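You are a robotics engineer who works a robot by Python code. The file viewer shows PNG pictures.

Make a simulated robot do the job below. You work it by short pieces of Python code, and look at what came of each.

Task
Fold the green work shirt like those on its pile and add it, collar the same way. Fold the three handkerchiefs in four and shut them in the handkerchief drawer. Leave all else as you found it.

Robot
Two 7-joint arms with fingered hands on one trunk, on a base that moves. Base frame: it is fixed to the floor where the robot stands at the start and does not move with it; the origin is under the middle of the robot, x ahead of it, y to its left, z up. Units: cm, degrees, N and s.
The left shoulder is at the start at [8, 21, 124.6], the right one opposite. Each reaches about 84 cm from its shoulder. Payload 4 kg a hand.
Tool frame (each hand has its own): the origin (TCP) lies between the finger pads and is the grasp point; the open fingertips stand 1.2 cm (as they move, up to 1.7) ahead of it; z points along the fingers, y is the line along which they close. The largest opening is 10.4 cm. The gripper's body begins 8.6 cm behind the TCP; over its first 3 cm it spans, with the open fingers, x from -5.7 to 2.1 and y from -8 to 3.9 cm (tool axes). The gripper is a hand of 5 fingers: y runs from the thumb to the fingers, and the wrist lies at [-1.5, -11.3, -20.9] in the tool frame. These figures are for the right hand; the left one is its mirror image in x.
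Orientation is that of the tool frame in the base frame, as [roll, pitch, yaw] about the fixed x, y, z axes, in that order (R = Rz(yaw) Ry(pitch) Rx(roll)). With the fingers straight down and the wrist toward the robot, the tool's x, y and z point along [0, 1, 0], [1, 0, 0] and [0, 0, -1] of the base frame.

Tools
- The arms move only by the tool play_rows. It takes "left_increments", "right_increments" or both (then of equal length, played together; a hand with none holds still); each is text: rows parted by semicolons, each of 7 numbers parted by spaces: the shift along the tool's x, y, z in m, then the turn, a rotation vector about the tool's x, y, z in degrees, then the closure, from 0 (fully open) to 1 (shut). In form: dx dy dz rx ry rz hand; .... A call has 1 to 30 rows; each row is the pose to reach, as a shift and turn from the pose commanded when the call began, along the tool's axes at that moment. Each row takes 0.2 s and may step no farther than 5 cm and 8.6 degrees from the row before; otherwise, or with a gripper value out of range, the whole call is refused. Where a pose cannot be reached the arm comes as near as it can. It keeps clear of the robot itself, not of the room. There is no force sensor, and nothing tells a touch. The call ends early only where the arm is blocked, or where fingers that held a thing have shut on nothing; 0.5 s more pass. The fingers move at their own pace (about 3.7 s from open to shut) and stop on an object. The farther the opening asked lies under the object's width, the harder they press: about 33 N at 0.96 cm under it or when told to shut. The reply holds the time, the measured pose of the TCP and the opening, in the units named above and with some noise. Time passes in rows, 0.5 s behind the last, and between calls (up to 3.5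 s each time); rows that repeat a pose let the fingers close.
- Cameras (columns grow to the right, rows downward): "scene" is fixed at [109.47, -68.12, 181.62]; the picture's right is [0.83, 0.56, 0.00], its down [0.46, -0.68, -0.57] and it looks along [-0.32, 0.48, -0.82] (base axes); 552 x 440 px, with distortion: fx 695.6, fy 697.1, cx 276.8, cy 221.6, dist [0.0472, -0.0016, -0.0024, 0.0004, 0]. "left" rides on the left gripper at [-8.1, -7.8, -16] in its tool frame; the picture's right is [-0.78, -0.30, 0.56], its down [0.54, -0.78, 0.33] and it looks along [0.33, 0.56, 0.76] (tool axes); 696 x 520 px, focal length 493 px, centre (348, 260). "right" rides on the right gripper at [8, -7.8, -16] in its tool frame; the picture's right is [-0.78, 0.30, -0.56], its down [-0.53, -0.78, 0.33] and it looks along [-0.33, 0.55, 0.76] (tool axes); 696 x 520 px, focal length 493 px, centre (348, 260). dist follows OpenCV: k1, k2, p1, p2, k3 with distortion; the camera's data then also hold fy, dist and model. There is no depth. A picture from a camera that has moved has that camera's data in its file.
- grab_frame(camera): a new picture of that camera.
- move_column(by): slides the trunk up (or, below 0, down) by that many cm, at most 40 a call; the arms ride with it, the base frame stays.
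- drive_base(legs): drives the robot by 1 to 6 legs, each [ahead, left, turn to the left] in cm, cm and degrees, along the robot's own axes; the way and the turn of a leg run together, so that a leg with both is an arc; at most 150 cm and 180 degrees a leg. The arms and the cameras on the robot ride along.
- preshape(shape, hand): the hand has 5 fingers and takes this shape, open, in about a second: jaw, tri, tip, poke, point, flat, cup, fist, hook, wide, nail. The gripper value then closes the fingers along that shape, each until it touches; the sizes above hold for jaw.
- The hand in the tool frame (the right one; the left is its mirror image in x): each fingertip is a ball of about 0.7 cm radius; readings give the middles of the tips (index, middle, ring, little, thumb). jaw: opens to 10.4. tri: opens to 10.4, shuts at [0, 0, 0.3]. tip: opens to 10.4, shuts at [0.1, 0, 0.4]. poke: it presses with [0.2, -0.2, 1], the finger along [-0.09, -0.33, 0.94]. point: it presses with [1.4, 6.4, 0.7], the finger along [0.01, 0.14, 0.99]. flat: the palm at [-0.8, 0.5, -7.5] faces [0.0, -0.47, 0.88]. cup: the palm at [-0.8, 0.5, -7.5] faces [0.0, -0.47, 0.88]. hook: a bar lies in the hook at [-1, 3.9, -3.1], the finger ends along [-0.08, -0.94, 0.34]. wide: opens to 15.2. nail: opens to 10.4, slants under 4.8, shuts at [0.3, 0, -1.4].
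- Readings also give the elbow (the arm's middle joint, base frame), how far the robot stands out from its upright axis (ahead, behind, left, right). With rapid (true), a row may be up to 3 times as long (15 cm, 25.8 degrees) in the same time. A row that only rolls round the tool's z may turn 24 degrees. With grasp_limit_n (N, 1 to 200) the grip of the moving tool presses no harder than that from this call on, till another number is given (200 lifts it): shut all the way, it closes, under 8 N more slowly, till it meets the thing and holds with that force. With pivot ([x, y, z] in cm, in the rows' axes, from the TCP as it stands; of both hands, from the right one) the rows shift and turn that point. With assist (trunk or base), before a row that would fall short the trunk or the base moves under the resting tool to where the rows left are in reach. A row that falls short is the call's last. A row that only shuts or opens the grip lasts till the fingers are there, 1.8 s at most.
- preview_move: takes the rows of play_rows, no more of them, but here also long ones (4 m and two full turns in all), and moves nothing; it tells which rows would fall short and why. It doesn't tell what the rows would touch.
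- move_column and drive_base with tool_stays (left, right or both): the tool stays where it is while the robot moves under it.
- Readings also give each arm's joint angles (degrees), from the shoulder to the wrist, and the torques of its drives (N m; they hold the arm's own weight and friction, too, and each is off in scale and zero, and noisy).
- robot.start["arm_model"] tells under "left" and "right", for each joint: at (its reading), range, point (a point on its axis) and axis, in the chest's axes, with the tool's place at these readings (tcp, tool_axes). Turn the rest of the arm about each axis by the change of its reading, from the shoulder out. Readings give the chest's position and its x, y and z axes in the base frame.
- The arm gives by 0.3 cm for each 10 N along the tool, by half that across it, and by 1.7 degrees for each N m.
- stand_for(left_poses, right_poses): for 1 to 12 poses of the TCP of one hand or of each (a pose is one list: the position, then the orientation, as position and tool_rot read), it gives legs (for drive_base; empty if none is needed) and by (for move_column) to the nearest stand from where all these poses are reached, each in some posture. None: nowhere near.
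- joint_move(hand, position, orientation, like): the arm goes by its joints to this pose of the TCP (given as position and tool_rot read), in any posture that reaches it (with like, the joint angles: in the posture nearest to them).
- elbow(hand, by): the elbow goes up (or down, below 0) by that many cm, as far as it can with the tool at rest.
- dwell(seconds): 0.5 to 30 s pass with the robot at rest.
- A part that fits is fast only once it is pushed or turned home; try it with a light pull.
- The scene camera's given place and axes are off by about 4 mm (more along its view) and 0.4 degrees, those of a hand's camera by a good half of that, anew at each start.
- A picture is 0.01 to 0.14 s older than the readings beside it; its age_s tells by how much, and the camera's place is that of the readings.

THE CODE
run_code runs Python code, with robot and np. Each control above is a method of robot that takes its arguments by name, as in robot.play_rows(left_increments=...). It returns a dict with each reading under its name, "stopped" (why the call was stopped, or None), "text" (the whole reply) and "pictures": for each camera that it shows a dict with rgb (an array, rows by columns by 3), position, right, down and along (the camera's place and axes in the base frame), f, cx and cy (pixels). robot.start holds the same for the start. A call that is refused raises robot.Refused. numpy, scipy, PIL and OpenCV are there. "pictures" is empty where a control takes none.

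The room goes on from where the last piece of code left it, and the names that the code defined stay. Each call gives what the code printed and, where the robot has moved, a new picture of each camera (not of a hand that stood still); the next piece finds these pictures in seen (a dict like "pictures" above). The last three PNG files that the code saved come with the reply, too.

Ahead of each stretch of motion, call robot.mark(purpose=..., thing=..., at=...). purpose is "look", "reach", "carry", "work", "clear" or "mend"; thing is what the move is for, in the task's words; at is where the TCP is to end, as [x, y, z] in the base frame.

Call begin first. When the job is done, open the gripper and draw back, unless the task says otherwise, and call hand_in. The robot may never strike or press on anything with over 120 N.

Request:
begin()

```text
The code runs in /workdir/runs/start0.
time: 0.0
left_position: [46.83, 7.44, 93.86]
left_tool_rot: [-180.0, 0.0, 90.0]
left_opening: 10.38
left_shape: jaw
left_fingertips: [[-0.59, 5.8, 0.36], [1.03, 5.96, 0.43], [2.83, 6.0, 0.03], [4.34, 5.66, -1.9], [-0.05, -5.89, 0.28]]
left_joint angles: [-17.4, 17.4, -7.4, 109.5, -12.6, -92.4, 20.7]
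left_joint torques: [-0.17, 7.54, 0.37, 5.7, -0.37, 0.72, -0.01]
left_elbow: [14.8, 19.1, 95.3]
right_position: [33.7, -26.43, 100.31]
right_tool_rot: [180.0, 0.0, 89.8]
right_opening: 10.38
right_shape: jaw
right_fingertips: [[0.53, 5.79, 0.23], [-1.07, 5.89, 0.35], [-2.86, 5.95, 0.01], [-4.32, 5.73, -1.92], [0.01, -5.89, 0.15]]
right_joint angles: [90.4, 19.3, -69.6, 141.4, 28.7, -107.0, 3.2]
right_joint torques: [-0.04, 4.03, 0.59, 3.69, -0.04, 0.79, 0.03]
right_elbow: [6.1, -30.3, 96.0]
trunk travel left (down, up): [-62.1, 21.9]
robot x, y, heading: [-0.22, -0.31, 0.1]
stands out: [54.0, 27.0, 29.0, 37.0]
chest position: [0.2, -0.07, 124.55]
chest axes: [[1.0, 0.0, -0.0016], [0.0, 1.0, 0.0006], [0.0016, -0.0006, 1.0]]
at 0 s; pictures: scene, right, left
```

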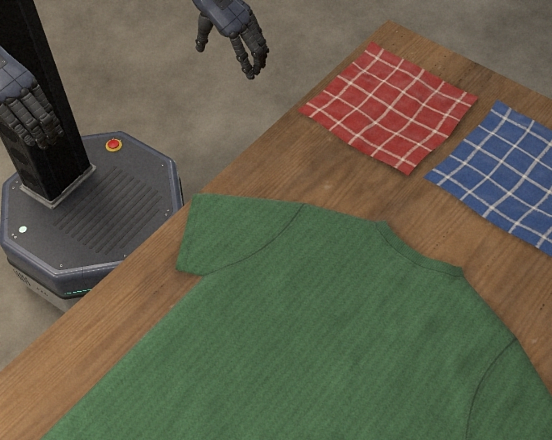

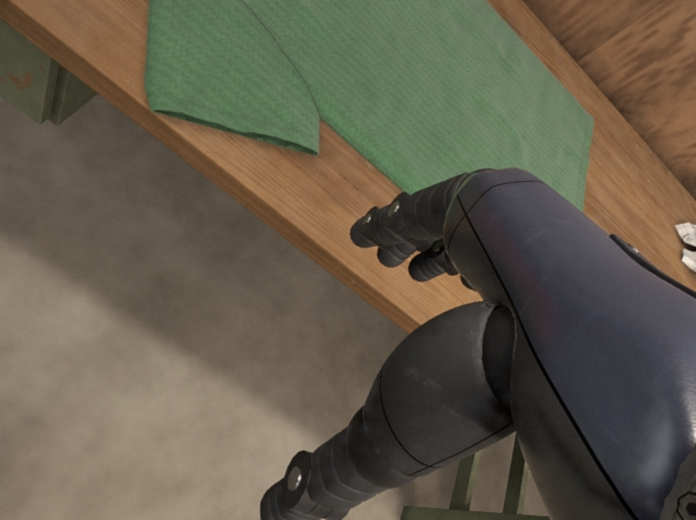

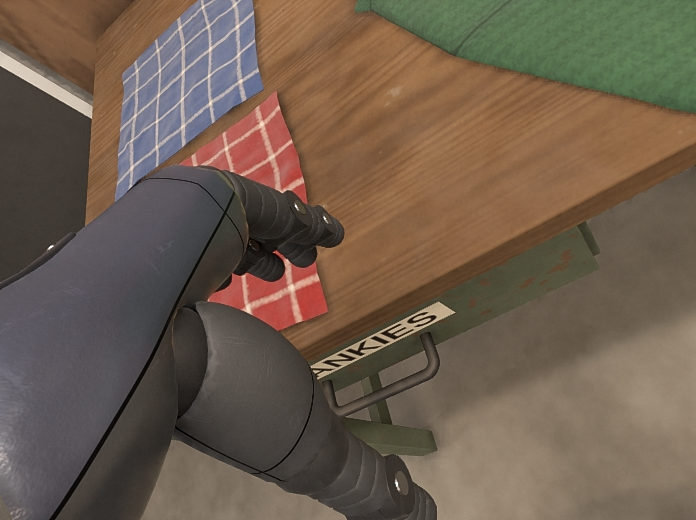

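```python
import json, os, cv2
from PIL import Image
print(robot.start.keys())
for k,v in robot.start.items():
    if k not in ('pictures','text'): print(k, v)
for c,p in robot.start['pictures'].items():
    print(c,{k:v for k,v in p.items() if k!='rgb'})
print([a for a in dir(robot) if not a.startswith('_')])
print(os.getcwd(), os.listdir('.'))
```

```text
dict_keys(['stopped', 'text', 'time', 'left_position', 'left_tool_rot', 'left_opening', 'left_shape', 'left_fingertips', 'left_joint angles', 'left_joint torques', 'left_elbow', 'right_position', 'right_tool_rot', 'right_opening', 'right_shape', 'right_fingertips', 'right_joint angles', 'right_joint torques', 'right_elbow', 'trunk travel left (down, up)', 'robot x, y, heading', 'stands out', 'chest position', 'chest axes', 'pictures', 'arm_model'])
stopped None
time 0.0
left_position [46.83, 7.44, 93.86]
left_tool_rot [-180.0, 0.0, 90.0]
left_opening 10.38
left_shape jaw
left_fingertips [[-0.59, 5.8, 0.36], [1.03, 5.96, 0.43], [2.83, 6.0, 0.03], [4.34, 5.66, -1.9], [-0.05, -5.89, 0.28]]
left_joint angles [-17.4, 17.4, -7.4, 109.5, -12.6, -92.4, 20.7]
left_joint torques [-0.17, 7.54, 0.37, 5.7, -0.37, 0.72, -0.01]
left_elbow [14.8, 19.1, 95.3]
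right_position [33.7, -26.43, 100.31]
right_tool_rot [180.0, 0.0, 89.8]
right_opening 10.38
right_shape jaw
right_fingertips [[0.53, 5.79, 0.23], [-1.07, 5.89, 0.35], [-2.86, 5.95, 0.01], [-4.32, 5.73, -1.92], [0.01, -5.89, 0.15]]
right_joint angles [90.4, 19.3, -69.6, 141.4, 28.7, -107.0, 3.2]
right_joint torques [-0.04, 4.03, 0.59, 3.69, -0.04, 0.79, 0.03]
right_elbow [6.1, -30.3, 96.0]
trunk travel left (down, up) [-62.1, 21.9]
robot x, y, heading [-0.22, -0.31, 0.1]
stands out [54.0, 27.0, 29.0, 37.0]
chest position [0.2, -0.07, 124.55]
chest axes [[1.0, 0.0, -0.0016], [0.0, 1.0, 0.0006], [0.0016, -0.0006, 1.0]]
arm_model {'left': {'at': [-17.37, 17.36, -7.41, 109.48, -12.63, -92.43, 20.67], 'range': [[-107.0, 107.0], [-66.0, 124.0], [-147.0, 147.0], [2.0, 147.0], [-164.0, 164.0], [-115.0, 115.0], [-172.0, 172.0]], 'point': [[7.78, 21.08, 7.01], [7.8, 21.07, 0.01], [10.37, 20.27, -8.58], [14.66, 19.19, -29.2], [20.45, 16.25, -21.86], [35.12, 9.06, -9.65], [39.35, 9.06, -15.23]], 'axis': [[-0.0016, 0.0006, 1.0], [-0.2986, -0.9544, 0.0001], [-0.2863, 0.0896, 0.9539], [-0.4135, -0.9097, -0.0386], [-0.7194, 0.3524, -0.5985], [-0.2815, -0.9357, -0.2126], [-0.604, 0.0006, 0.797]], 'slides': [False, False, False, False, False, False, False], 'tcp': [46.53, 7.55, -30.54], 'tool_axes': [[0.0001, 1.0, -0.0007], [1.0, -0.0001, 0.0027], [0.0027, -0.0007, -1.0]]}, 'right': {'at': [90.38, 19.34, -69.63, 141.39, 28.69, -107.05, 3.16], 'range': [[-107.0, 107.0], [-66.0, 124.0], [-147.0, 147.0], [2.0, 147.0], [-164.0, 164.0], [-115.0, 115.0], [-172.0, 172.0]], 'point': [[7.78, -20.92, 7.03], [7.8, -20.93, 0.03], [7.79, -23.91, -8.46], [5.91, -30.21, -28.5], [10.05, -28.79, -19.73], [21.97, -27.76, -3.2], [26.19, -27.78, -8.78]], 'axis': [[0.0016, -0.0006, -1.0], [-1.0, 0.0066, -0.0016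], [-0.0006, -0.3317, -0.9434], [-0.3544, -0.8821, 0.3104], [0.5841, 0.0505, 0.8101], [0.0396, -0.9986, 0.0336], [0.6039, -0.0029, -0.7971]], 'slides': [False, False, False, False, False, False, False], 'tcp': [33.37, -26.32, -24.09], 'tool_axes': [[0.0043, 1.0, -0.0004], [1.0, -0.0043, 0.0026], [0.0026, -0.0004, -1.0]]}}
scene {'position': array([109.47, -68.12, 181.62]), 'right': array([0.8295, 0.5585, 0.    ]), 'down': array([ 0.4577, -0.6798, -0.573 ]), 'along': array([-0.32  ,  0.4753, -0.8195]), 'f': 695.6, 'cx': 276.8, 'cy': 221.6, 'fy': 697.1, 'dist': array([ 0.0472, -0.0016, -0.0024,  0.0004,  0.    ]), 'model': 'radial', 'age_s': 0.039}
right {'position': array([ 25.85, -18.49, 116.35]), 'right': array([ 0.2926, -0.7787,  0.555 ]), 'down': array([-0.7796, -0.5303, -0.3331]), 'along': array([ 0.5537, -0.3352, -0.7623]), 'f': 492.8, 'cx': 348.0, 'cy': 260.0, 'age_s': 0.041}
left {'position': array([ 39.12,  -0.61, 109.77]), 'right': array([-0.2968, -0.775 , -0.558 ]), 'down': array([-0.7766,  0.5359, -0.3313]), 'along': array([ 0.5558,  0.3349, -0.7609]), 'f': 492.8, 'cx': 348.0, 'cy': 260.0, 'age_s': 0.041}
['Refused', 'start']
/workdir/runs/start0 ['now.json', '.link', '.new', '.mark', '.shown', 'printed.txt', 'pics']
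at 0 s; pictures: none, as the robot has not moved
```

```python
from scipy.spatial.transform import Rotation as Rot
S0=robot.start
def save(p,name,scale=2,crop=None):
    im=p['rgb'] if isinstance(p,dict) else p
    if crop is not None:
        x0,y0,x1,y1=crop; im=im[y0:y1,x0:x1]
    im=cv2.resize(np.ascontiguousarray(im),None,fx=scale,fy=scale,interpolation=cv2.INTER_CUBIC)
    Image.fromarray(im).save(name)
def ray(p,u,v):
    if 'dist' in p:
        K=np.array([[p['f'],0,p['cx']],[0,p['fy'],p['cy']],[0,0,1]])
        x,y=cv2.undistortPoints(np.array([[[u,v]]],float),K,np.array(p['dist']))[0,0]
    else:
        x=(u-p['cx'])/p['f']; y=(v-p['cy'])/p['f']
    d=np.array(p['along'])+x*np.array(p['right'])+y*np.array(p['down'])
    return np.array(p['position'],float),d/np.linalg.norm(d)
def onz(p,u,v,z):
    o,d=ray(p,u,v); t=(z-o[2])/d[2]; return o+t*d
def proj(p,P):
    P=np.atleast_2d(np.array(P,float))-np.array(p['position'])
    X=P@np.array(p['right']);Y=P@np.array(p['down']);Z=P@np.array(p['along'])
    x=X/Z;y=Y/Z
    if 'dist' in p:
        k1,k2,p1,p2,k3=p['dist']; r2=x*x+y*y; k=1+k1*r2+k2*r2*r2+k3*r2**3
        x,y=x*k+2*p1*x*y+p2*(r2+2*x*x), y*k+p1*(r2+2*y*y)+2*p2*x*y
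    return np.stack([p['cx']+p['f']*x,p['cy']+p.get('fy',p['f'])*y],1), Z
def tri(obs):
    A=np.zeros((3,3));b=np.zeros(3)
    for p,u,v in obs:
        o,d=ray(p,u,v);M=np.eye(3)-np.outer(d,d);A+=M;b+=M@o
    X=np.linalg.solve(A,b)
    res=[np.linalg.norm(np.cross(X-ray(p,u,v)[0],ray(p,u,v)[1])) for p,u,v in obs]
    return X.round(2),np.round(res,2)
P0=S0['pictures']
for c in P0: save(P0[c],f'{c}0.png',2)
print(os.listdir('pics'))
```

```text
['001_scene.png', '001_right.png', '000_scene.png', '000_left.json', '001_right.json', '000_left.png', '000_scene.json', '000_right.png', '001_left.png', '001_left.json', '001_scene.json', '000_right.json']
at 0 s; pictures: scene0.png, right0.png, left0.png
```

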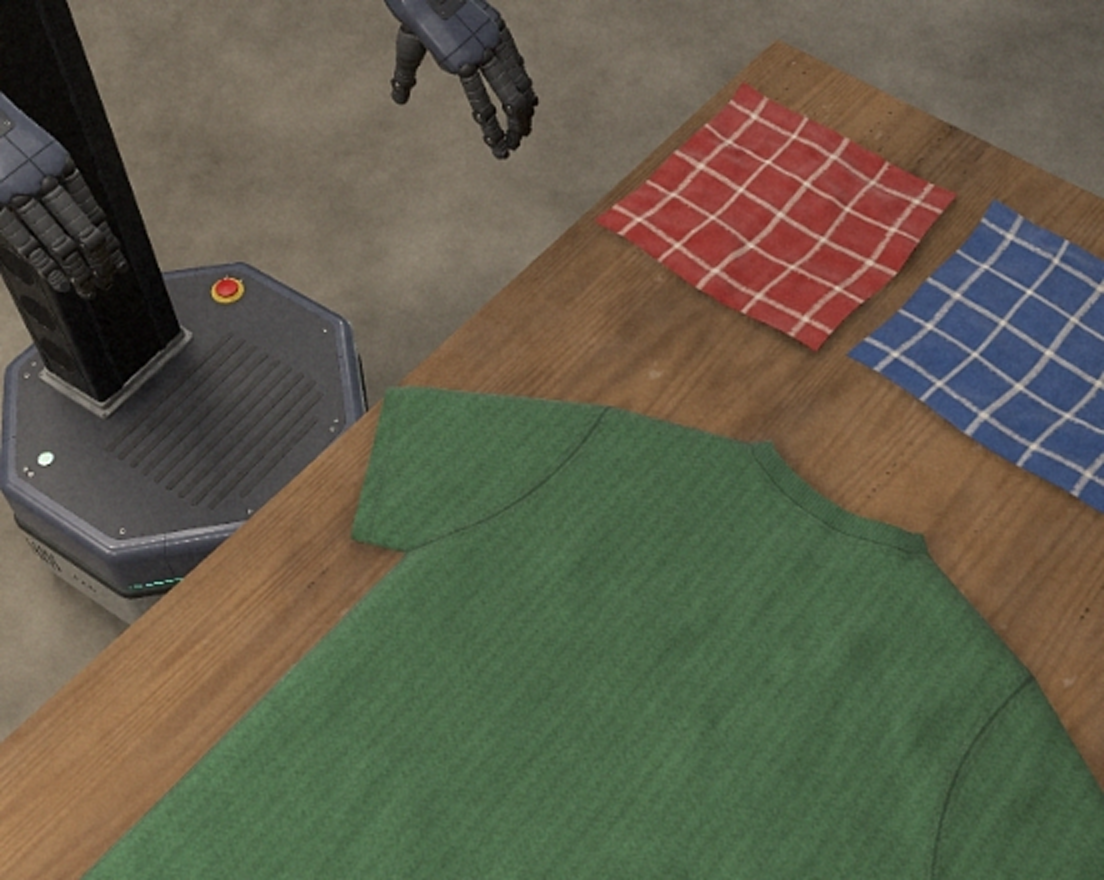

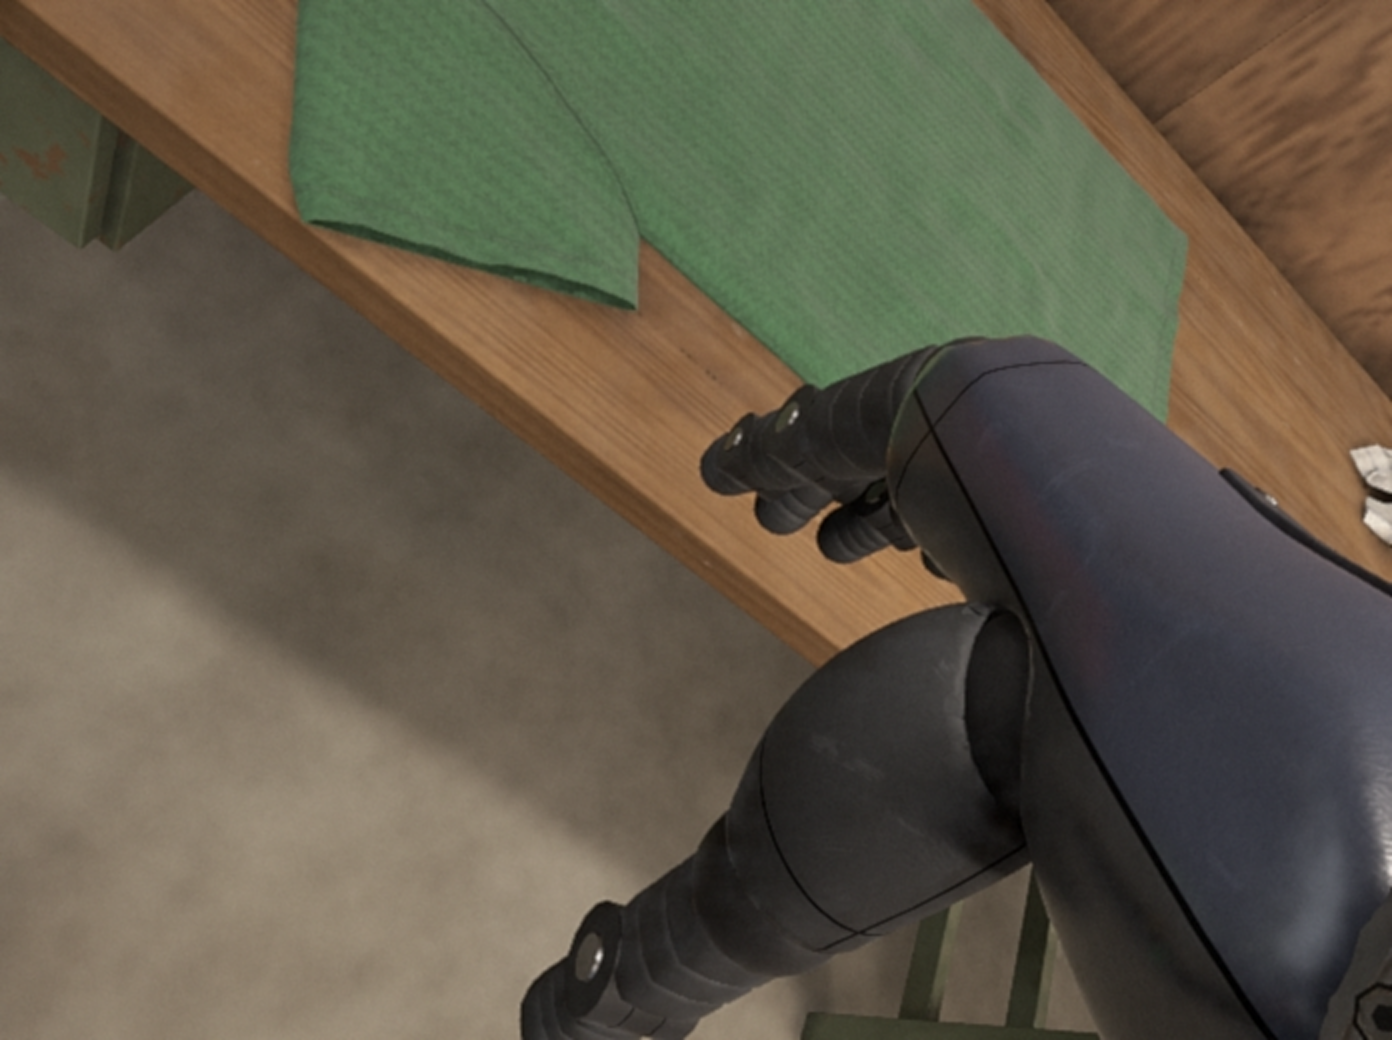

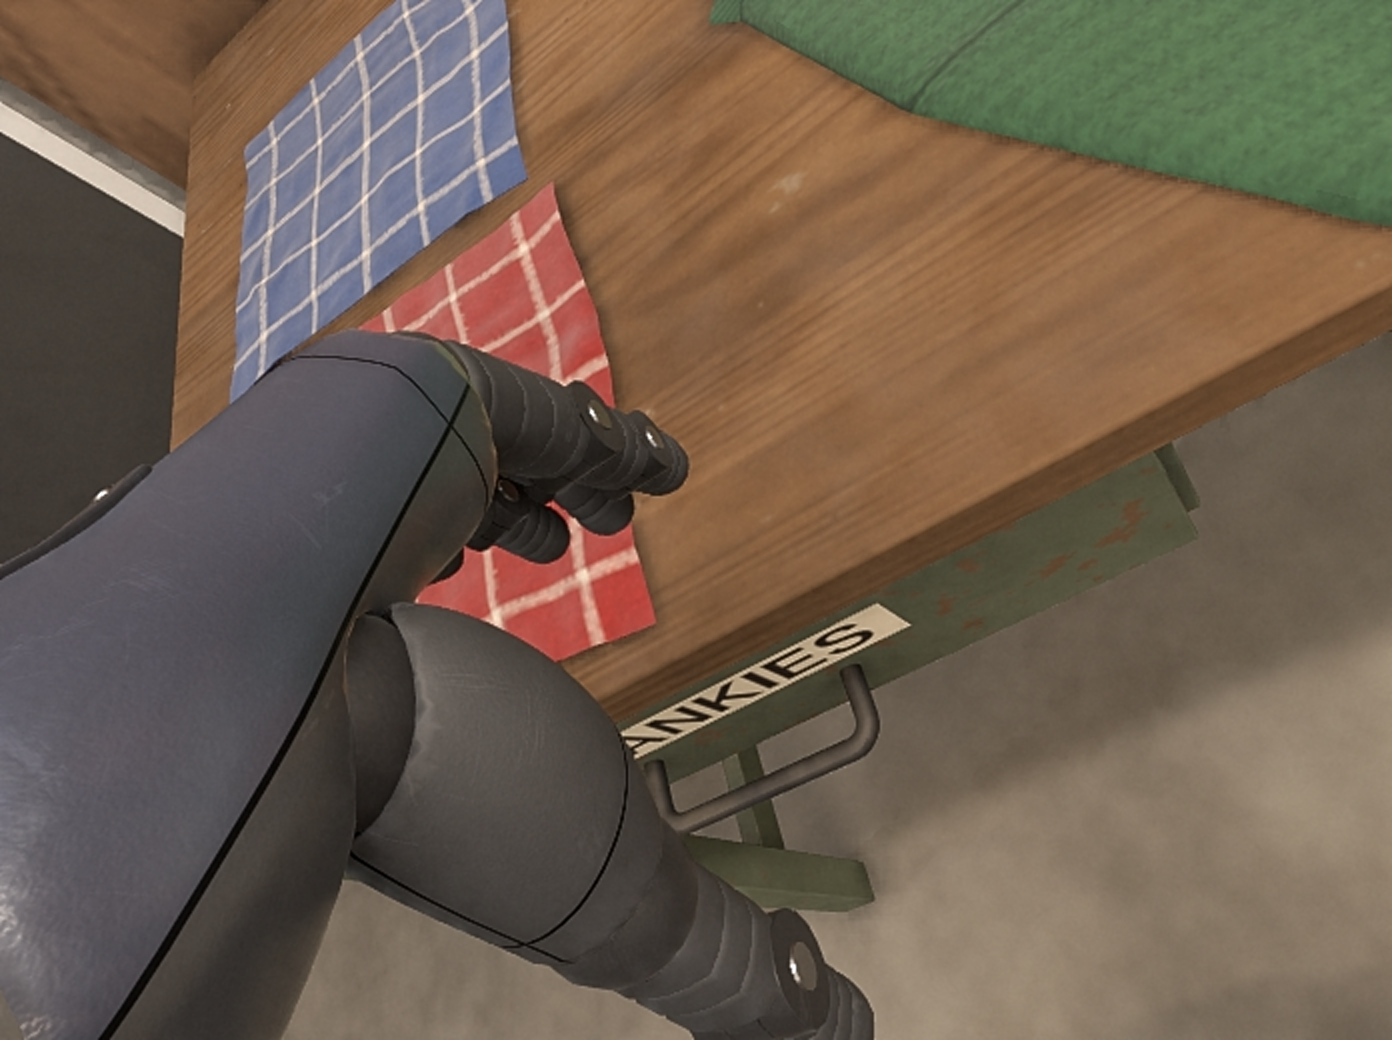

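```python
sc,L,R=P0['scene'],P0['left'],P0['right']
print('red near-right',tri([(sc,598/2,221/2),(L,655/2,624/2)]))
print('red far-right',tri([(sc,817/2,350/2),(L,553/2,183/2)]))
print('blue near-right',tri([(sc,848/2,355/2),(L,526/2,179/2)]))
print('blue near-left',tri([(sc,997/2,200/2),(L,231/2,400/2)]))
print('spot',tri([(sc,655/2,373/2),(L,790/2,183/2)]))
print('shoulder seam',tri([(sc,610/2,407/2),(L,910/2,110/2)]))
print('sleeve low corner',tri([(sc,353/2,539/2),(R,636/2,307/2)]))
print('sleeve top corner',tri([(sc,386/2,388/2),(R,305/2,220/2)]))
print('armpit',tri([(sc,408/2,551/2),(R,640/2,235/2)]))
```

```text
red near-right (array([58.15, 16.02, 79.58]), array([0.06, 0.06]))
red far-right (array([84.3 , 13.19, 80.15]), array([0., 0.]))
blue near-right (array([86.86, 14.75, 79.71]), array([0.11, 0.11]))
blue near-left (array([90.2 , 40.38, 80.16]), array([0.09, 0.09]))
spot (array([73.07,  2.73, 79.78]), array([0.01, 0.01]))
shoulder seam (array([71.77, -2.9 , 79.9 ]), array([0.04, 0.04]))
sleeve low corner (array([ 61.19, -27.07,  80.08]), array([0.11, 0.11]))
sleeve top corner (array([ 53.67, -12.83,  80.11]), array([0.11, 0.11]))
armpit (array([ 65.72, -25.48,  80.  ]), array([0.21, 0.21]))
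at 0 s; pictures: none, as the robot has not moved
```

```python
ZT=79.6
def ortho(p,xr=(40,150),yr=(-160,60),z=ZT,s=5,grid=10,mask=None):
    # image: up = +x, left = +y
    H=int((xr[1]-xr[0])*s);W=int((yr[1]-yr[0])*s)
    xs=xr[1]-(np.arange(H)+.5)/s; ys=yr[1]-(np.arange(W)+.5)/s
    X,Y=np.meshgrid(xs,ys,indexing='ij')
    uv,Z=proj(p,np.stack([X.ravel(),Y.ravel(),np.full(X.size,z)],1))
    uv[Z<1]=-100
    if 'dist' in p:
        uv0,_=proj({k:v for k,v in p.items() if k!='dist'},np.stack([X.ravel(),Y.ravel(),np.full(X.size,z)],1))
        uv[np.abs(uv0-uv).max(1)>40]=-100
    im=cv2.remap(p['rgb'],uv[:,0].reshape(H,W).astype('f4'),uv[:,1].reshape(H,W).astype('f4'),cv2.INTER_CUBIC)
    if grid: im=addgrid(im,xr,yr,s,grid)
    return im
def addgrid(im,xr,yr,s,grid):
    im=np.ascontiguousarray(im); ov=im.copy();H,W=im.shape[:2]
    for x in np.arange(np.ceil(xr[0]/grid)*grid,xr[1]+.01,grid):
        r=int(round((xr[1]-x)*s-.5));cv2.line(ov,(0,r),(W,r),(255,255,255),1)
    for y in np.arange(np.ceil(yr[0]/grid)*grid,yr[1]+.01,grid):
        c=int(round((yr[1]-y)*s-.5));cv2.line(ov,(c,0),(c,H),(255,255,255),1)
    im=cv2.addWeighted(ov,.3,im,.7,0)
    for x in np.arange(np.ceil(xr[0]/grid)*grid,xr[1]+.01,grid):
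        r=int((xr[1]-x)*s);cv2.putText(im,f'{x:g}',(2,r-2),0,.42,(255,255,0),1,cv2.LINE_AA)
    for y in np.arange(np.ceil(yr[0]/grid)*grid,yr[1]+.01,grid):
        c=int((yr[1]-y)*s);cv2.putText(im,f'{y:g}',(c+2,12),0,.42,(0,255,255),1,cv2.LINE_AA)
    return im
def sv(im,name): Image.fromarray(im).save(name)
for c in P0: sv(ortho(P0[c],s=6),f'o_{c}.png')
```

```text
at 0 s; pictures: o_scene.png, o_right.png, o_left.png
```

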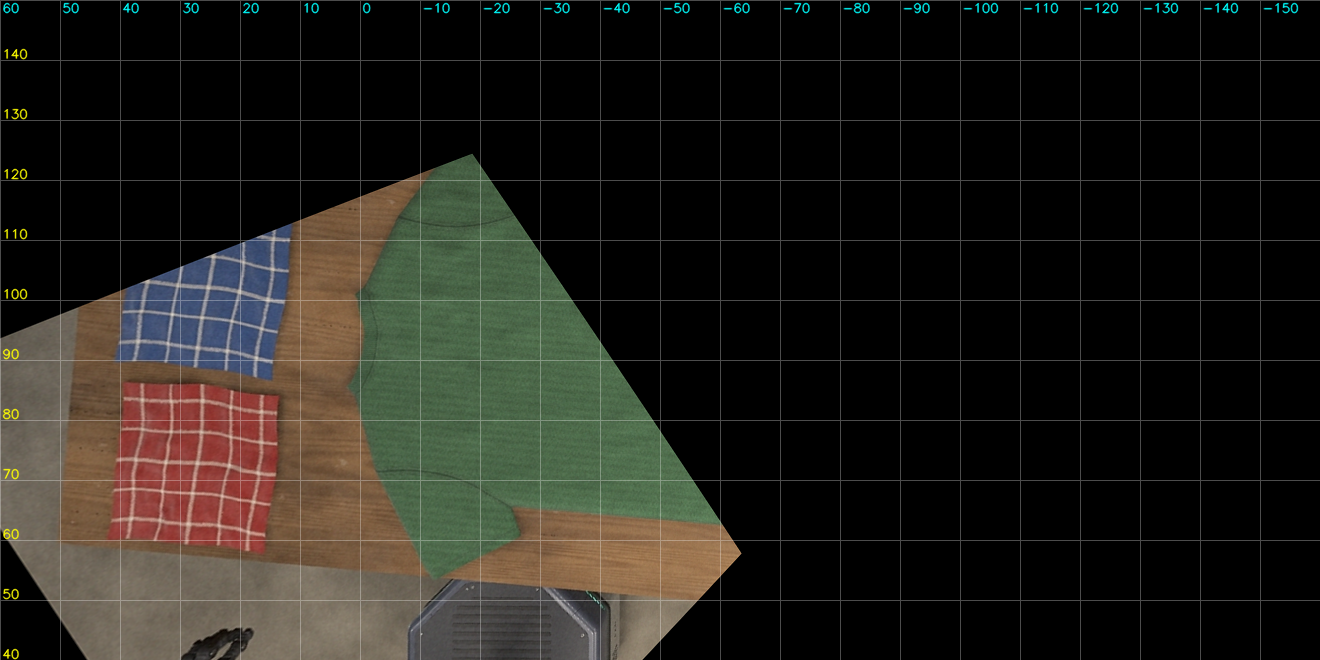

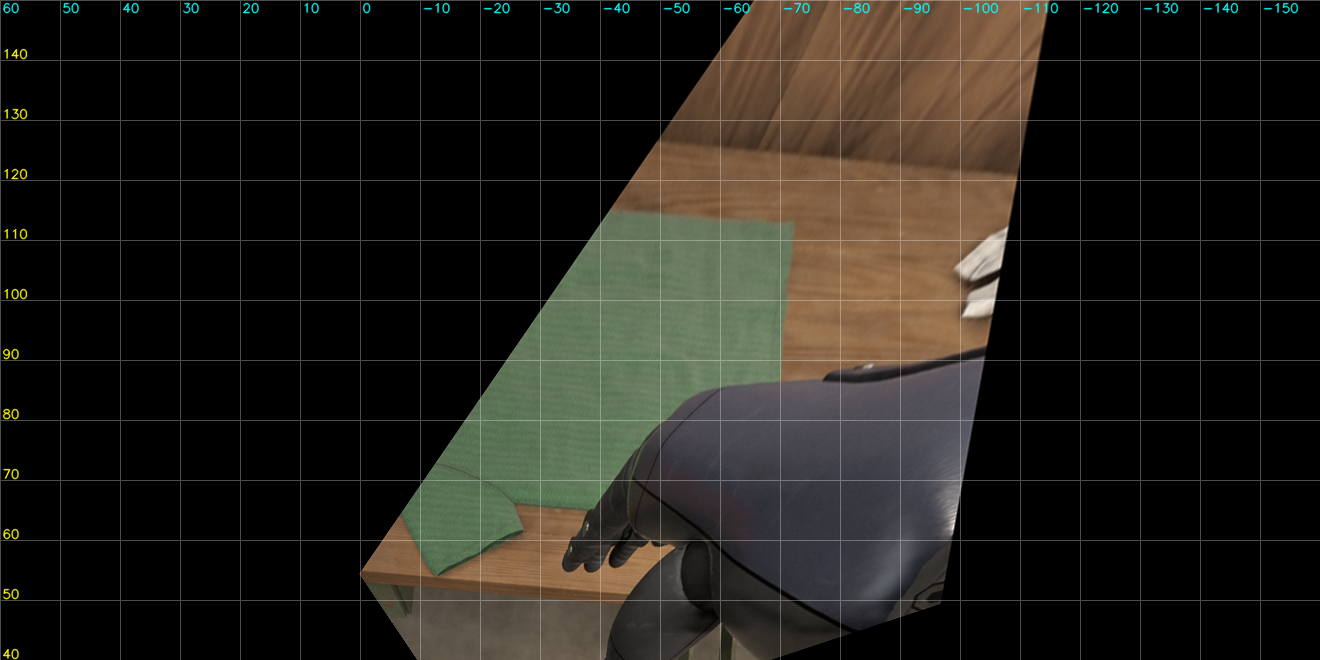

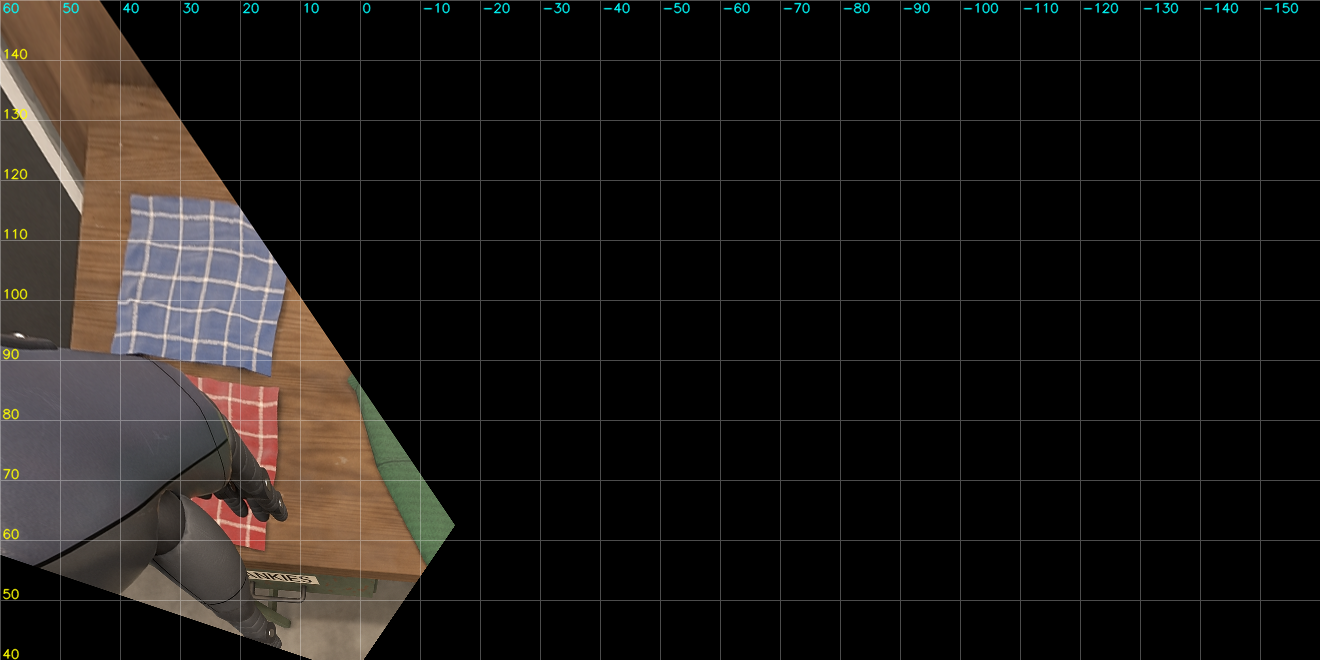

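```python
from scipy.spatial.transform import Slerp
def Rm(rpy): return Rot.from_euler('xyz',rpy,degrees=True)
def rpy(r): return r.as_euler('xyz',degrees=True).round(2).tolist()
DOWN=Rm([180,0,90])
def ori(yaw=0,pitch=0,roll=0):
    # yaw about base z; pitch>0 tips the fingers forward (along the hand's heading); roll>0 tips the fingers to the left
    return Rot.from_euler('z',yaw,degrees=True)*Rot.from_euler('x',roll,degrees=True)*Rot.from_euler('y',-pitch,degrees=True)*DOWN
CMD={}; LAST=dict(S0)
def sync(r,hands=('left','right')):
    for h in hands:
        g=CMD[h][2] if h in CMD else 0.
        CMD[h]=[np.array(r[h+'_position'],float),Rm(r[h+'_tool_rot']),g]
sync(S0)
def brief(r):
    print('t',r.get('time'),'stopped',r.get('stopped'),'base',r.get('robot x, y, heading'),'chest',r.get('chest position'))
    for h in ('left','right'):
        if h+'_position' in r: print(' ',h,r[h+'_position'],r[h+'_tool_rot'],'open',r[h+'_opening'],'q',r[h+'_joint angles'],'elb',r[h+'_elbow'])
def rowtxt(h,poses):
    p0,r0,_=CMD[h]; out=[]
    for p,r,g in poses:
        d=r0.inv().apply(np.array(p,float)-p0)/100; w=(r0.inv()*r).as_rotvec(degrees=True)
        out.append(' '.join(f'{x:.5f}' for x in d)+' '+' '.join(f'{x:.3f}' for x in w)+f' {g:.3f}')
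    return '; '.join(out)
def nsteps(a,b,step=4.5,ang=8):
    return max(1,int(np.ceil(max(np.linalg.norm(np.array(b[0])-np.array(a[0]))/step,np.degrees((a[1].inv()*b[1]).magnitude())/ang))))
def lerp(a,b,n):
    sl=Slerp([0,1],Rot.concatenate([a[1],b[1]]))
    return [(np.array(a[0])+(np.array(b[0])-np.array(a[0]))*t,sl(t),a[2]+(b[2]-a[2])*t) for t in np.arange(1,n+1)/n]
def path(left=None,right=None,step=4.5,ang=8):
    # waypoints (pos,rot,grip) for each hand, equal counts; straight pieces between
    W={h:w for h,w in (('left',left),('right',right)) if w}
    out={h:[] for h in W}; cur={h:tuple(CMD[h]) for h in W}
    for i in range(len(next(iter(W.values())))):
        n=max(nsteps(cur[h],W[h][i],step,ang) for h in W)
        for h in W: out[h]+=lerp(cur[h],W[h][i],n); cur[h]=W[h][i]
    return out
def preview(P):
    n=len(next(iter(P.values()))); idx=np.unique(np.linspace(0,n-1,min(n,30)).round().astype(int))
    r=robot.preview_move(**{h+'_increments':rowtxt(h,[P[h][i] for i in idx]) for h in P}); print(r['text']); return r
def play(P,quiet=False,**kw):
    global LAST
    n=len(next(iter(P.values()))); k=int(np.ceil(n/30)); m=int(np.ceil(n/k))
    for i in range(0,n,m):
        r=robot.play_rows(**{h+'_increments':rowtxt(h,P[h][i:i+m]) for h in P},**kw); LAST=r
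        bad=False
        for h in P:
            p,rr,g=P[h][i:i+m][-1]; CMD[h]=[np.array(p,float),rr,g]
            e=np.linalg.norm(np.array(r[h+'_position'])-CMD[h][0])
            if e>1.2: print('!! off',h,round(e,2)); bad=True
        if r['stopped'] or bad:
            print(r['text']); return r
    if not quiet: brief(r)
    return r
CAM={'right':(np.array([8,-7.8,-16]),np.array([[-0.78,0.30,-0.56],[-0.53,-0.78,0.33],[-0.33,0.55,0.76]])),
     'left':(np.array([-8.1,-7.8,-16]),np.array([[-0.78,-0.30,0.56],[0.54,-0.78,0.33],[0.33,0.56,0.76]]))}
def camat(h,p,r):
    o,A=CAM[h]; A=r.apply(A)
    return dict(position=np.array(p)+r.apply(o),right=A[0],down=A[1],along=A[2],f=492.8,cx=348.,cy=260.)
pts=[(50,-70,80),(45,-150,80),(120,-150,80),(125,-70,80),(100,-105,80),(120,-120,120)]
for pos,o in [((42,-45,122),ori(-35,10)),((42,-45,122),ori(-45,15)),((45,-45,125),ori(-40,20,-10))]:
    print(proj(camat('right',pos,o),pts)[0].round().tolist())
P=path(right=[((42,-45,122),ori(-45,15),0)])
preview(P)
save(P0['right'],'z.png',6,(640,190,696,290))
```

```text
[[279.0, 382.0], [570.0, 357.0], [454.0, 111.0], [186.0, -6.0], [361.0, 135.0], [512.0, -56.0]]
[[245.0, 382.0], [512.0, 310.0], [373.0, 86.0], [77.0, -12.0], [286.0, 121.0], [410.0, -85.0]]
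[[173.0, 439.0], [445.0, 390.0], [342.0, 153.0], [71.0, 14.0], [256.0, 174.0], [401.0, 12.0]]
every row is in reach
right fingertips at the last pose, as now bent (base frame): [[46.3, -48.6, 123.3], [45.2, -49.8, 123.2], [43.9, -51.0, 123.6], [42.4, -51.5, 125.4], [37.9, -41.0, 120.3]]
at 0 s; pictures: scene, z.png
```

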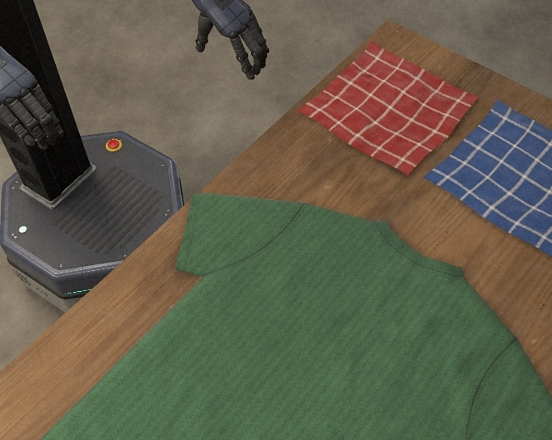

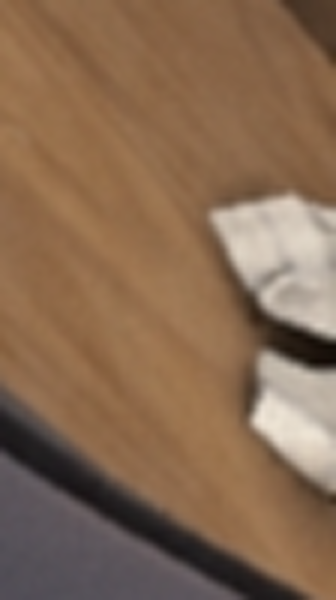

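```python
robot.mark(purpose='look',thing='pile of shirts and third handkerchief',at=[42,-45,122])
r=play(path(right=[((42,-45,122),ori(-48,20),0)]))
print(r['pictures'].keys())
A1=r['pictures']['right']; save(A1,'a.png',2); sv(ortho(A1,xr=(20,150),yr=(-200,0),s=6),'b.png')
```

```text
t 2.5 stopped None base [-0.22, -0.31, 0.1] chest [0.22, -0.15, 124.56]
  left [46.87, 7.39, 93.87] [-179.9, -0.1, 90.0] open 10.38 q [-17.4, 17.4, -7.4, 109.4, -12.6, -92.5, 20.6] elb [14.9, 19.1, 95.3]
  right [41.83, -44.96, 122.06] [159.9, -0.2, 42.0] open 10.38 q [85.0, 92.0, -56.4, 118.9, 50.3, -102.6, 65.0] elb [9.0, -51.1, 124.5]
dict_keys([])
Traceback (most recent call last):
  File "code6", line 5, in <module>
    A1=r['pictures']['right']; save(A1,'a.png',2); sv(ortho(A1,xr=(20,150),yr=(-200,0),s=6),'b.png')
       ~~~~~~~~~~~~~^^^^^^^^^
KeyError: 'right'
at 3 s; pictures: scene, right
```

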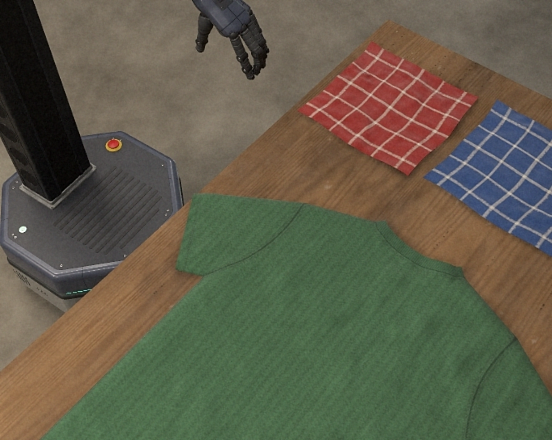

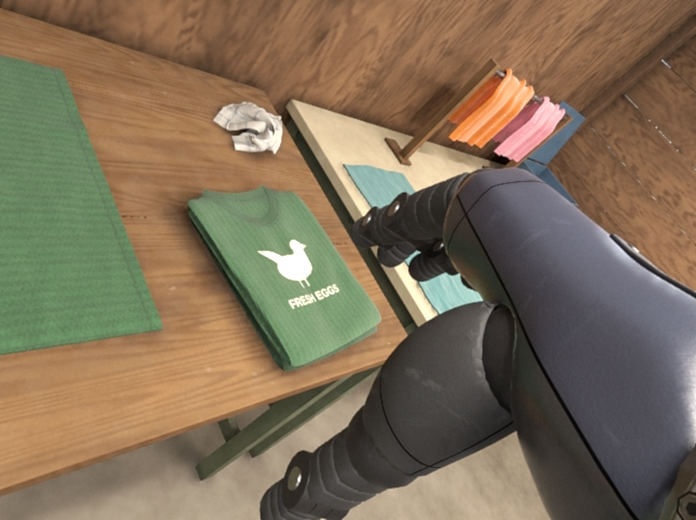

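```python
A1=seen['right']; print({k:v for k,v in A1.items() if k!='rgb'})
save(A1,'a.png',4,(170,160,400,390)); save(A1,'c.png',8,(200,85,300,170)); sv(ortho(A1,xr=(30,140),yr=(-200,-40),s=8),'b.png')
```

```text
{'position': array([ 39.13, -30.22, 134.46]), 'right': array([-0.5205, -0.5854,  0.6217]), 'down': array([-0.808 ,  0.1024, -0.5802]), 'along': array([ 0.276 , -0.8043, -0.5262]), 'f': 492.8, 'cx': 348.0, 'cy': 260.0, 'age_s': 0.049}
at 3 s; pictures: a.png, c.png, b.png
```

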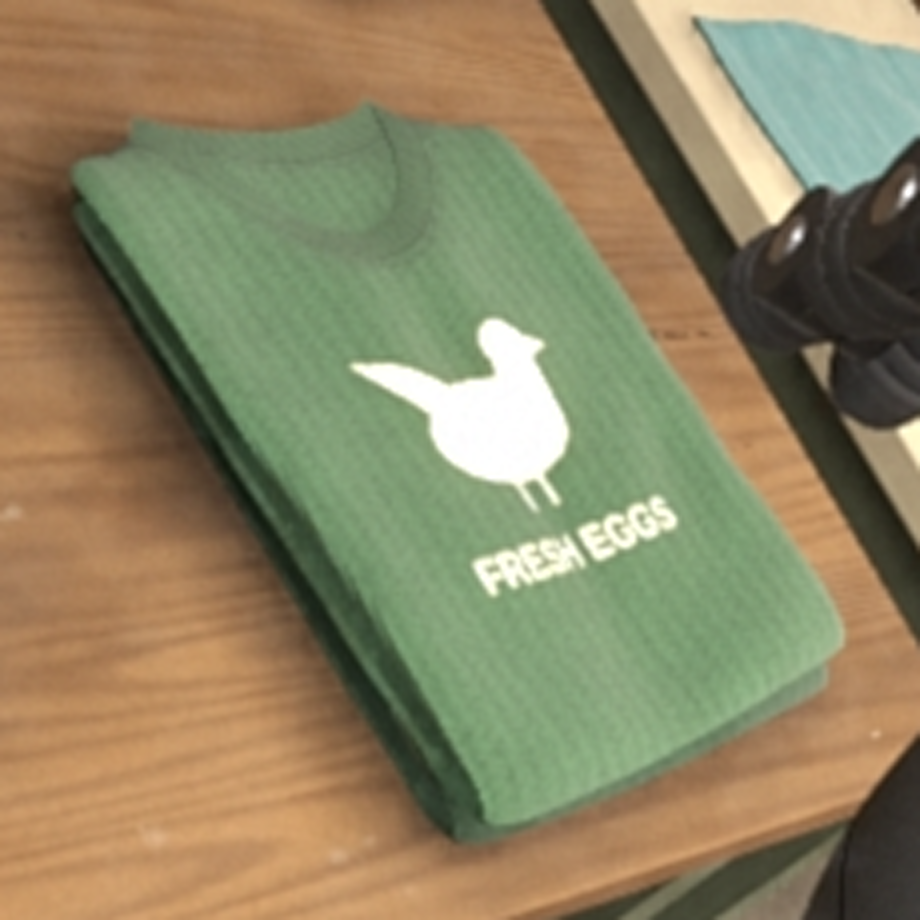

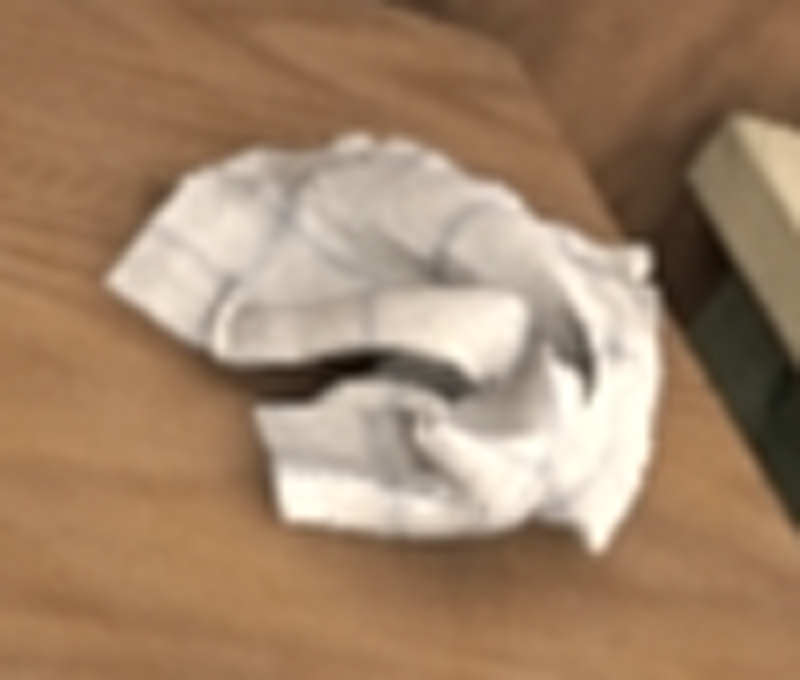

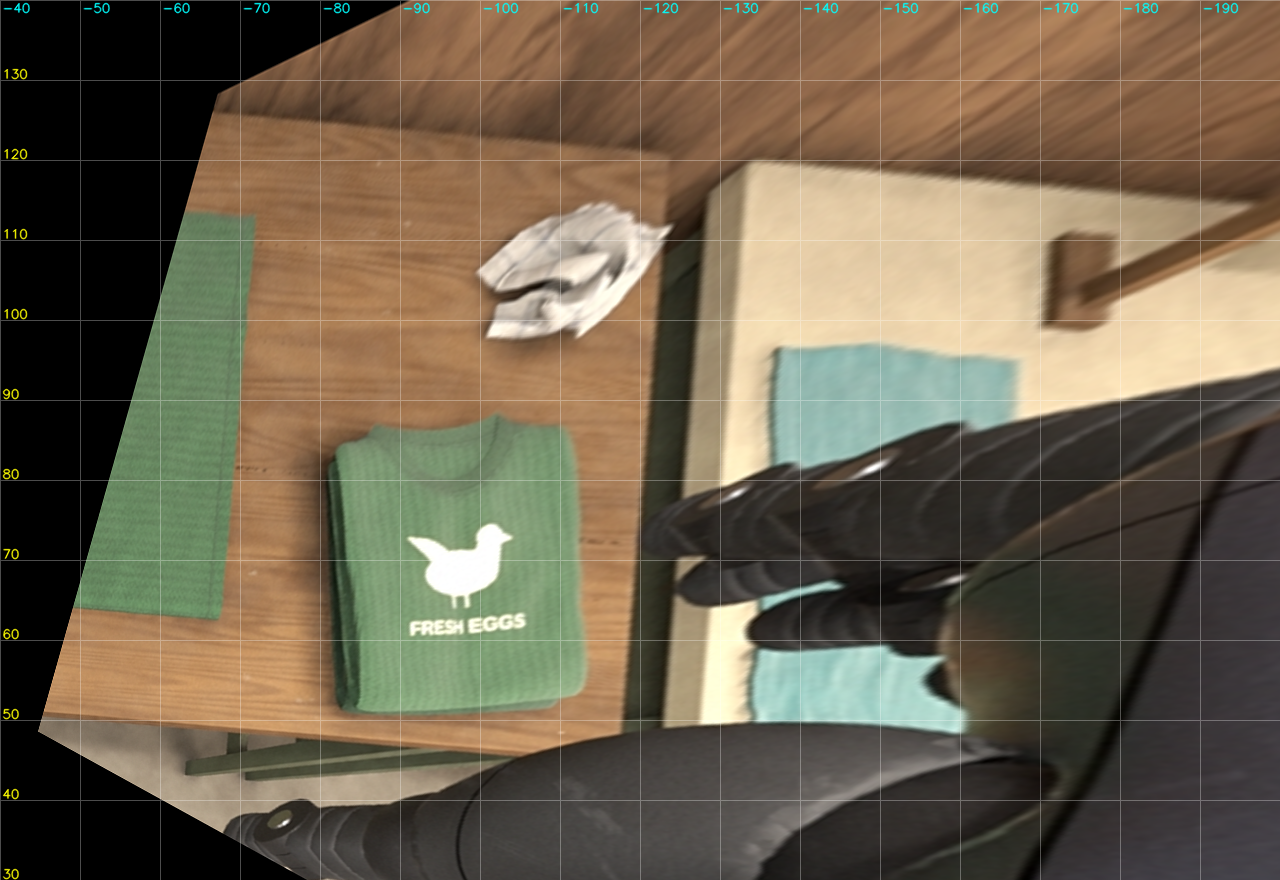

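```python
sc1=seen['scene']
for z in (15,20,25,30,35): print(z,proj(sc1,[(0,0,z)])[0].round(1))
save(sc1,'a.png',4,(0,0,240,330))
sv(ortho(sc1,xr=(-40,40),yr=(-40,40),z=28,s=8),'b.png')
# legs
for nm,(u,v) in dict(foot_front=(203,479),foot2=(255,456),leg=(228,440)).items(): print(nm,onz(A1,u,v,0).round(1))
print('left foot',onz(L,870/2,905/2,0).round(1),onz(L,700/2,880/2,0).round(1))
print('right foot in R0',onz(R,805/2,1016/2,5).round(1),onz(R,1100/2,1035/2,5).round(1))
print('white',tri([(A1,213.5,120),(R,1351/2,452/2)]),tri([(A1,235,150),(R,1364/2,520/2)]))
print('hem far',tri([(A1,63,69),(R,1188/2,238/2)]))
```

```text
15 [[ 96.3 218.3]]
20 [[ 92.6 208.2]]
25 [[ 88.7 197.6]]
30 [[ 84.6 186.7]]
35 [[ 80.4 175.2]]
foot_front [  48.9 -111.8    0. ]
foot2 [  47.3 -130.7    0. ]
leg [  55.4 -124.6    0. ]
left foot [61.3 44.6  0. ] [72.8 64.9 -0. ]
right foot in R0 [  50.7 -106.7    5. ] [  67.7 -164.8    5. ]
white (array([ 106.64, -100.57,   79.05]), array([0.09, 0.09])) (array([  97.89, -101.05,   79.38]), array([0.07, 0.07]))
hem far (array([112.85, -72.25,  79.65]), array([0.15, 0.15]))
at 3 s; pictures: a.png, b.png
```

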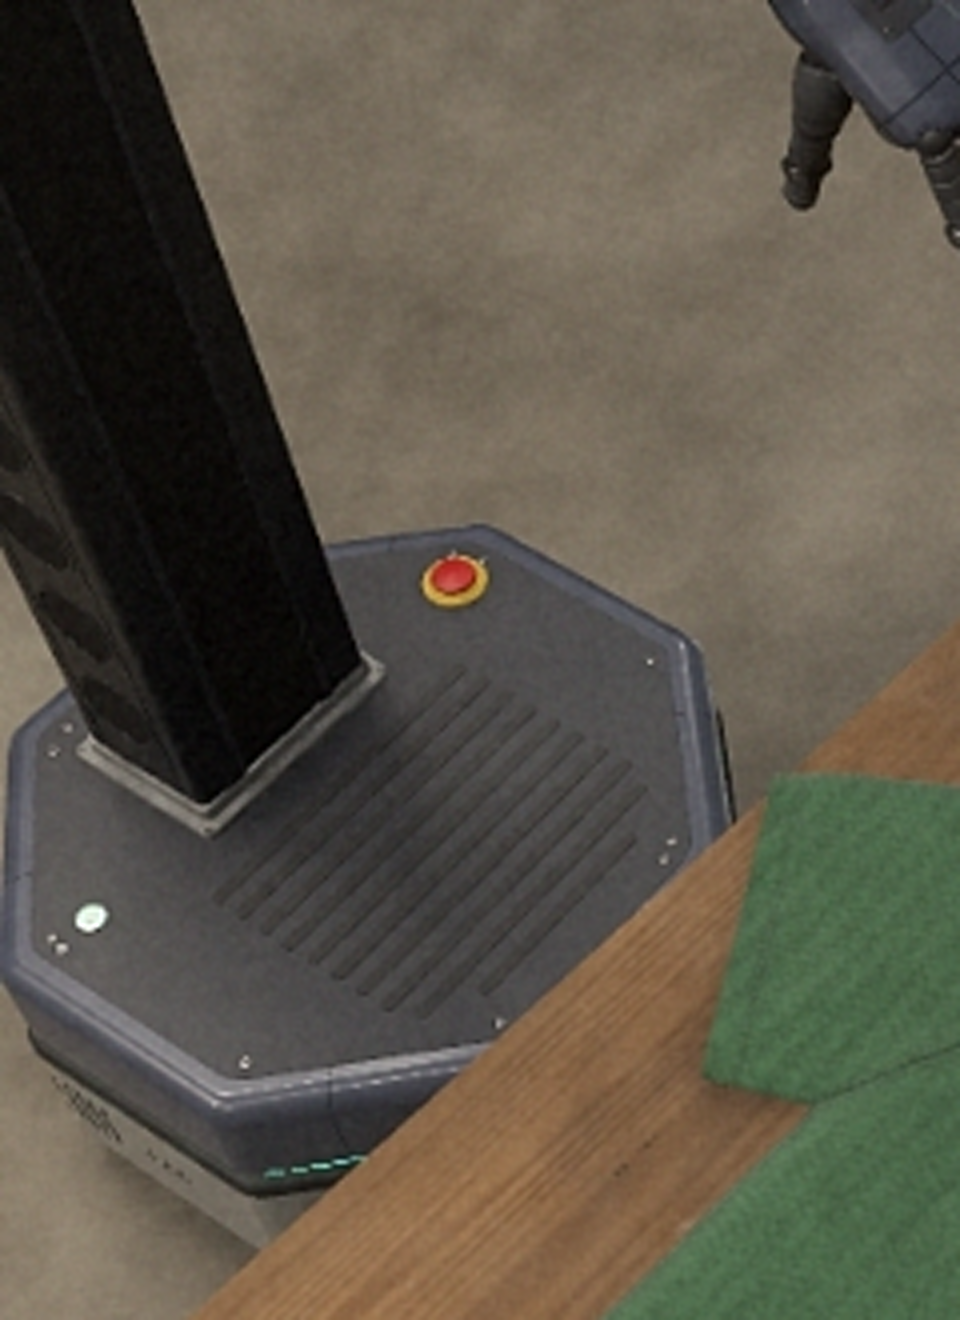

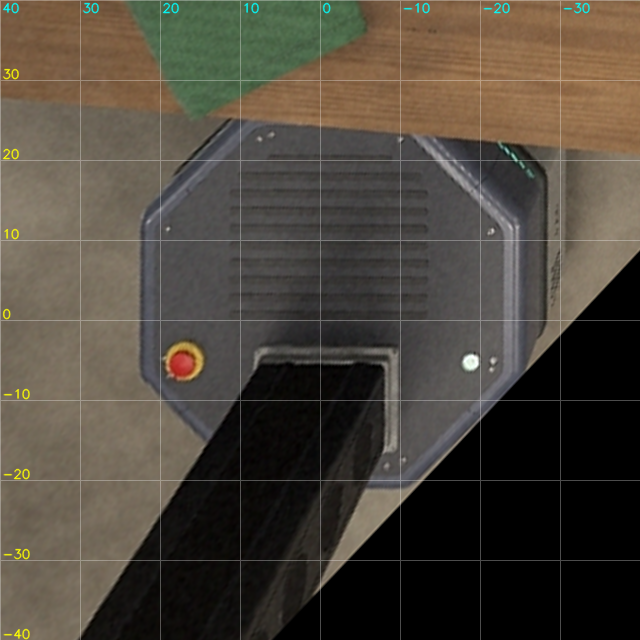

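```python
print('wall base',onz(L,0,132/2,0).round(1),onz(L,183/2,236/2,0).round(1))
YAW=-4.7; O=np.array([90.4,-36.]); U=np.array([np.cos(np.radians(YAW)),np.sin(np.radians(YAW))]); V=np.array([-U[1],U[0]])
def W(u,v,z): return np.array([*(O+u*U+v*V),z])
def UV(p): d=np.array(p[:2])-O; return np.array([d@U,d@V]).round(2)
for nm,p in dict(top=(53.7,-12.8),low=(61.2,-27.1),pit=(65.7,-25.5),sh=(71.8,-2.9),shf=(114,-6.5),hn=(62.6,-67.3),hf=(112.9,-72.2),c1=(85.8,2.2),c2=(101,.8),edge1=(59.5,50),edge2=(50,-55),back=(126,-67),back2=(136,45)).items(): print(nm,UV(p))
def shifted(P,base,dz=0):
    # poses as they would be seen from a planned stand, put at the present stand
    b=LAST['robot x, y, heading']; Rz=Rot.from_euler('z',b[2]-base[2],degrees=True)
    return {h:[(Rz.apply(np.array(p)-[base[0],base[1],dz])+[b[0],b[1],0],Rz*r,g) for p,r,g in w] for h,w in P.items()}
def prev_at(P,base,dz=0):
    Q=shifted(P,base,dz)
    r=robot.preview_move(**{h+'_increments':rowtxt(h,Q[h]) for h in Q}); print(r['text']); return r
o=lambda p=0,y=0,r=0: ori(YAW+y,p,r)
P={'left':[(W(-31,17,90),o(),.6),(W(-31,17,81),o(),.6),(W(-13,17,95),o(-15),1),(W(2,17,83),o(-35),1)],
   'right':[(W(-22,-30,90),o(),.6),(W(-22,-30,81),o(),.6),(W(-13,-30,87),o(-15),1),(W(-6,-30,83),o(-35),1)]}
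for ub in (-62,-58,-54):
    b=W(ub,-6.5,0); print(ub,b); prev_at(P,(b[0],b[1],YAW))
```

```text
wall base [536.4 311.    0. ] [312.5 170.3  -0. ]
top [-38.48  20.11]
low [-29.83   6.48]
pit [-25.48   8.44]
sh [-21.25  31.46]
shf [21.1  31.33]
hn [-25.14 -33.47]
hf [ 25.39 -34.23]
c1 [-7.71 37.69]
c2 [ 7.55 37.54]
edge1 [-37.84  83.18]
edge2 [-38.71 -22.25]
back [ 38.02 -27.98]
back2 [38.81 84.46]
-62 [ 28.07588171 -37.39795548   0.        ]
left hand would fall short: row 4 (row 4: joint 4 at its end (1 is at the shoulder); short by 0.9 cm and 1.0 degrees; the last pose is in reach with the trunk moved by -5.0 cm; with assist the robot looks for a place from which the rows are in reach)
left fingertips at the last pose, as now bent (base frame): [[68.2, 22.8, 79.5], [68.3, 24.5, 79.4], [68.6, 26.2, 79.6], [69.4, 27.7, 81.3], [58.7, 23.3, 86.3]]
right fingertips at the last pose, as now bent (base frame): [[60.3, -23.1, 79.5], [60.3, -24.8, 79.4], [60.6, -26.5, 79.7], [61.5, -28.0, 81.3], [50.8, -23.7, 86.3]]
-58 [ 32.06243126 -37.72570951   0.        ]
every row is in reach
left fingertips at the last pose, as now bent (base frame): [[64.2, 22.7, 79.5], [64.3, 24.4, 79.3], [64.6, 26.1, 79.6], [65.4, 27.6, 81.3], [54.7, 23.3, 86.3]]
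right fingertips at the last pose, as now bent (base frame): [[56.3, -23.1, 79.5], [56.3, -24.8, 79.3], [56.6, -26.5, 79.7], [57.5, -28.0, 81.3], [46.8, -23.7, 86.3]]
-54 [ 36.04898081 -38.05346355   0.        ]
left hand would fall short: row 1 (row 1: the arm would meet the robot's body; short by 2.9 cm and 0.0 degrees; another posture of the arm reaches the last pose; with assist the robot looks for a place from which the rows are in reach)
left fingertips at the last pose, as now bent (base frame): [[60.2, 22.7, 79.5], [60.3, 24.4, 79.3], [60.6, 26.1, 79.6], [61.4, 27.6, 81.3], [50.7, 23.3, 86.3]]
right fingertips at the last pose, as now bent (base frame): [[52.3, -23.1, 79.5], [52.3, -24.8, 79.3], [52.6, -26.5, 79.7], [53.5, -28.0, 81.3], [42.8, -23.7, 86.3]]
at 3 s; pictures: scene
```

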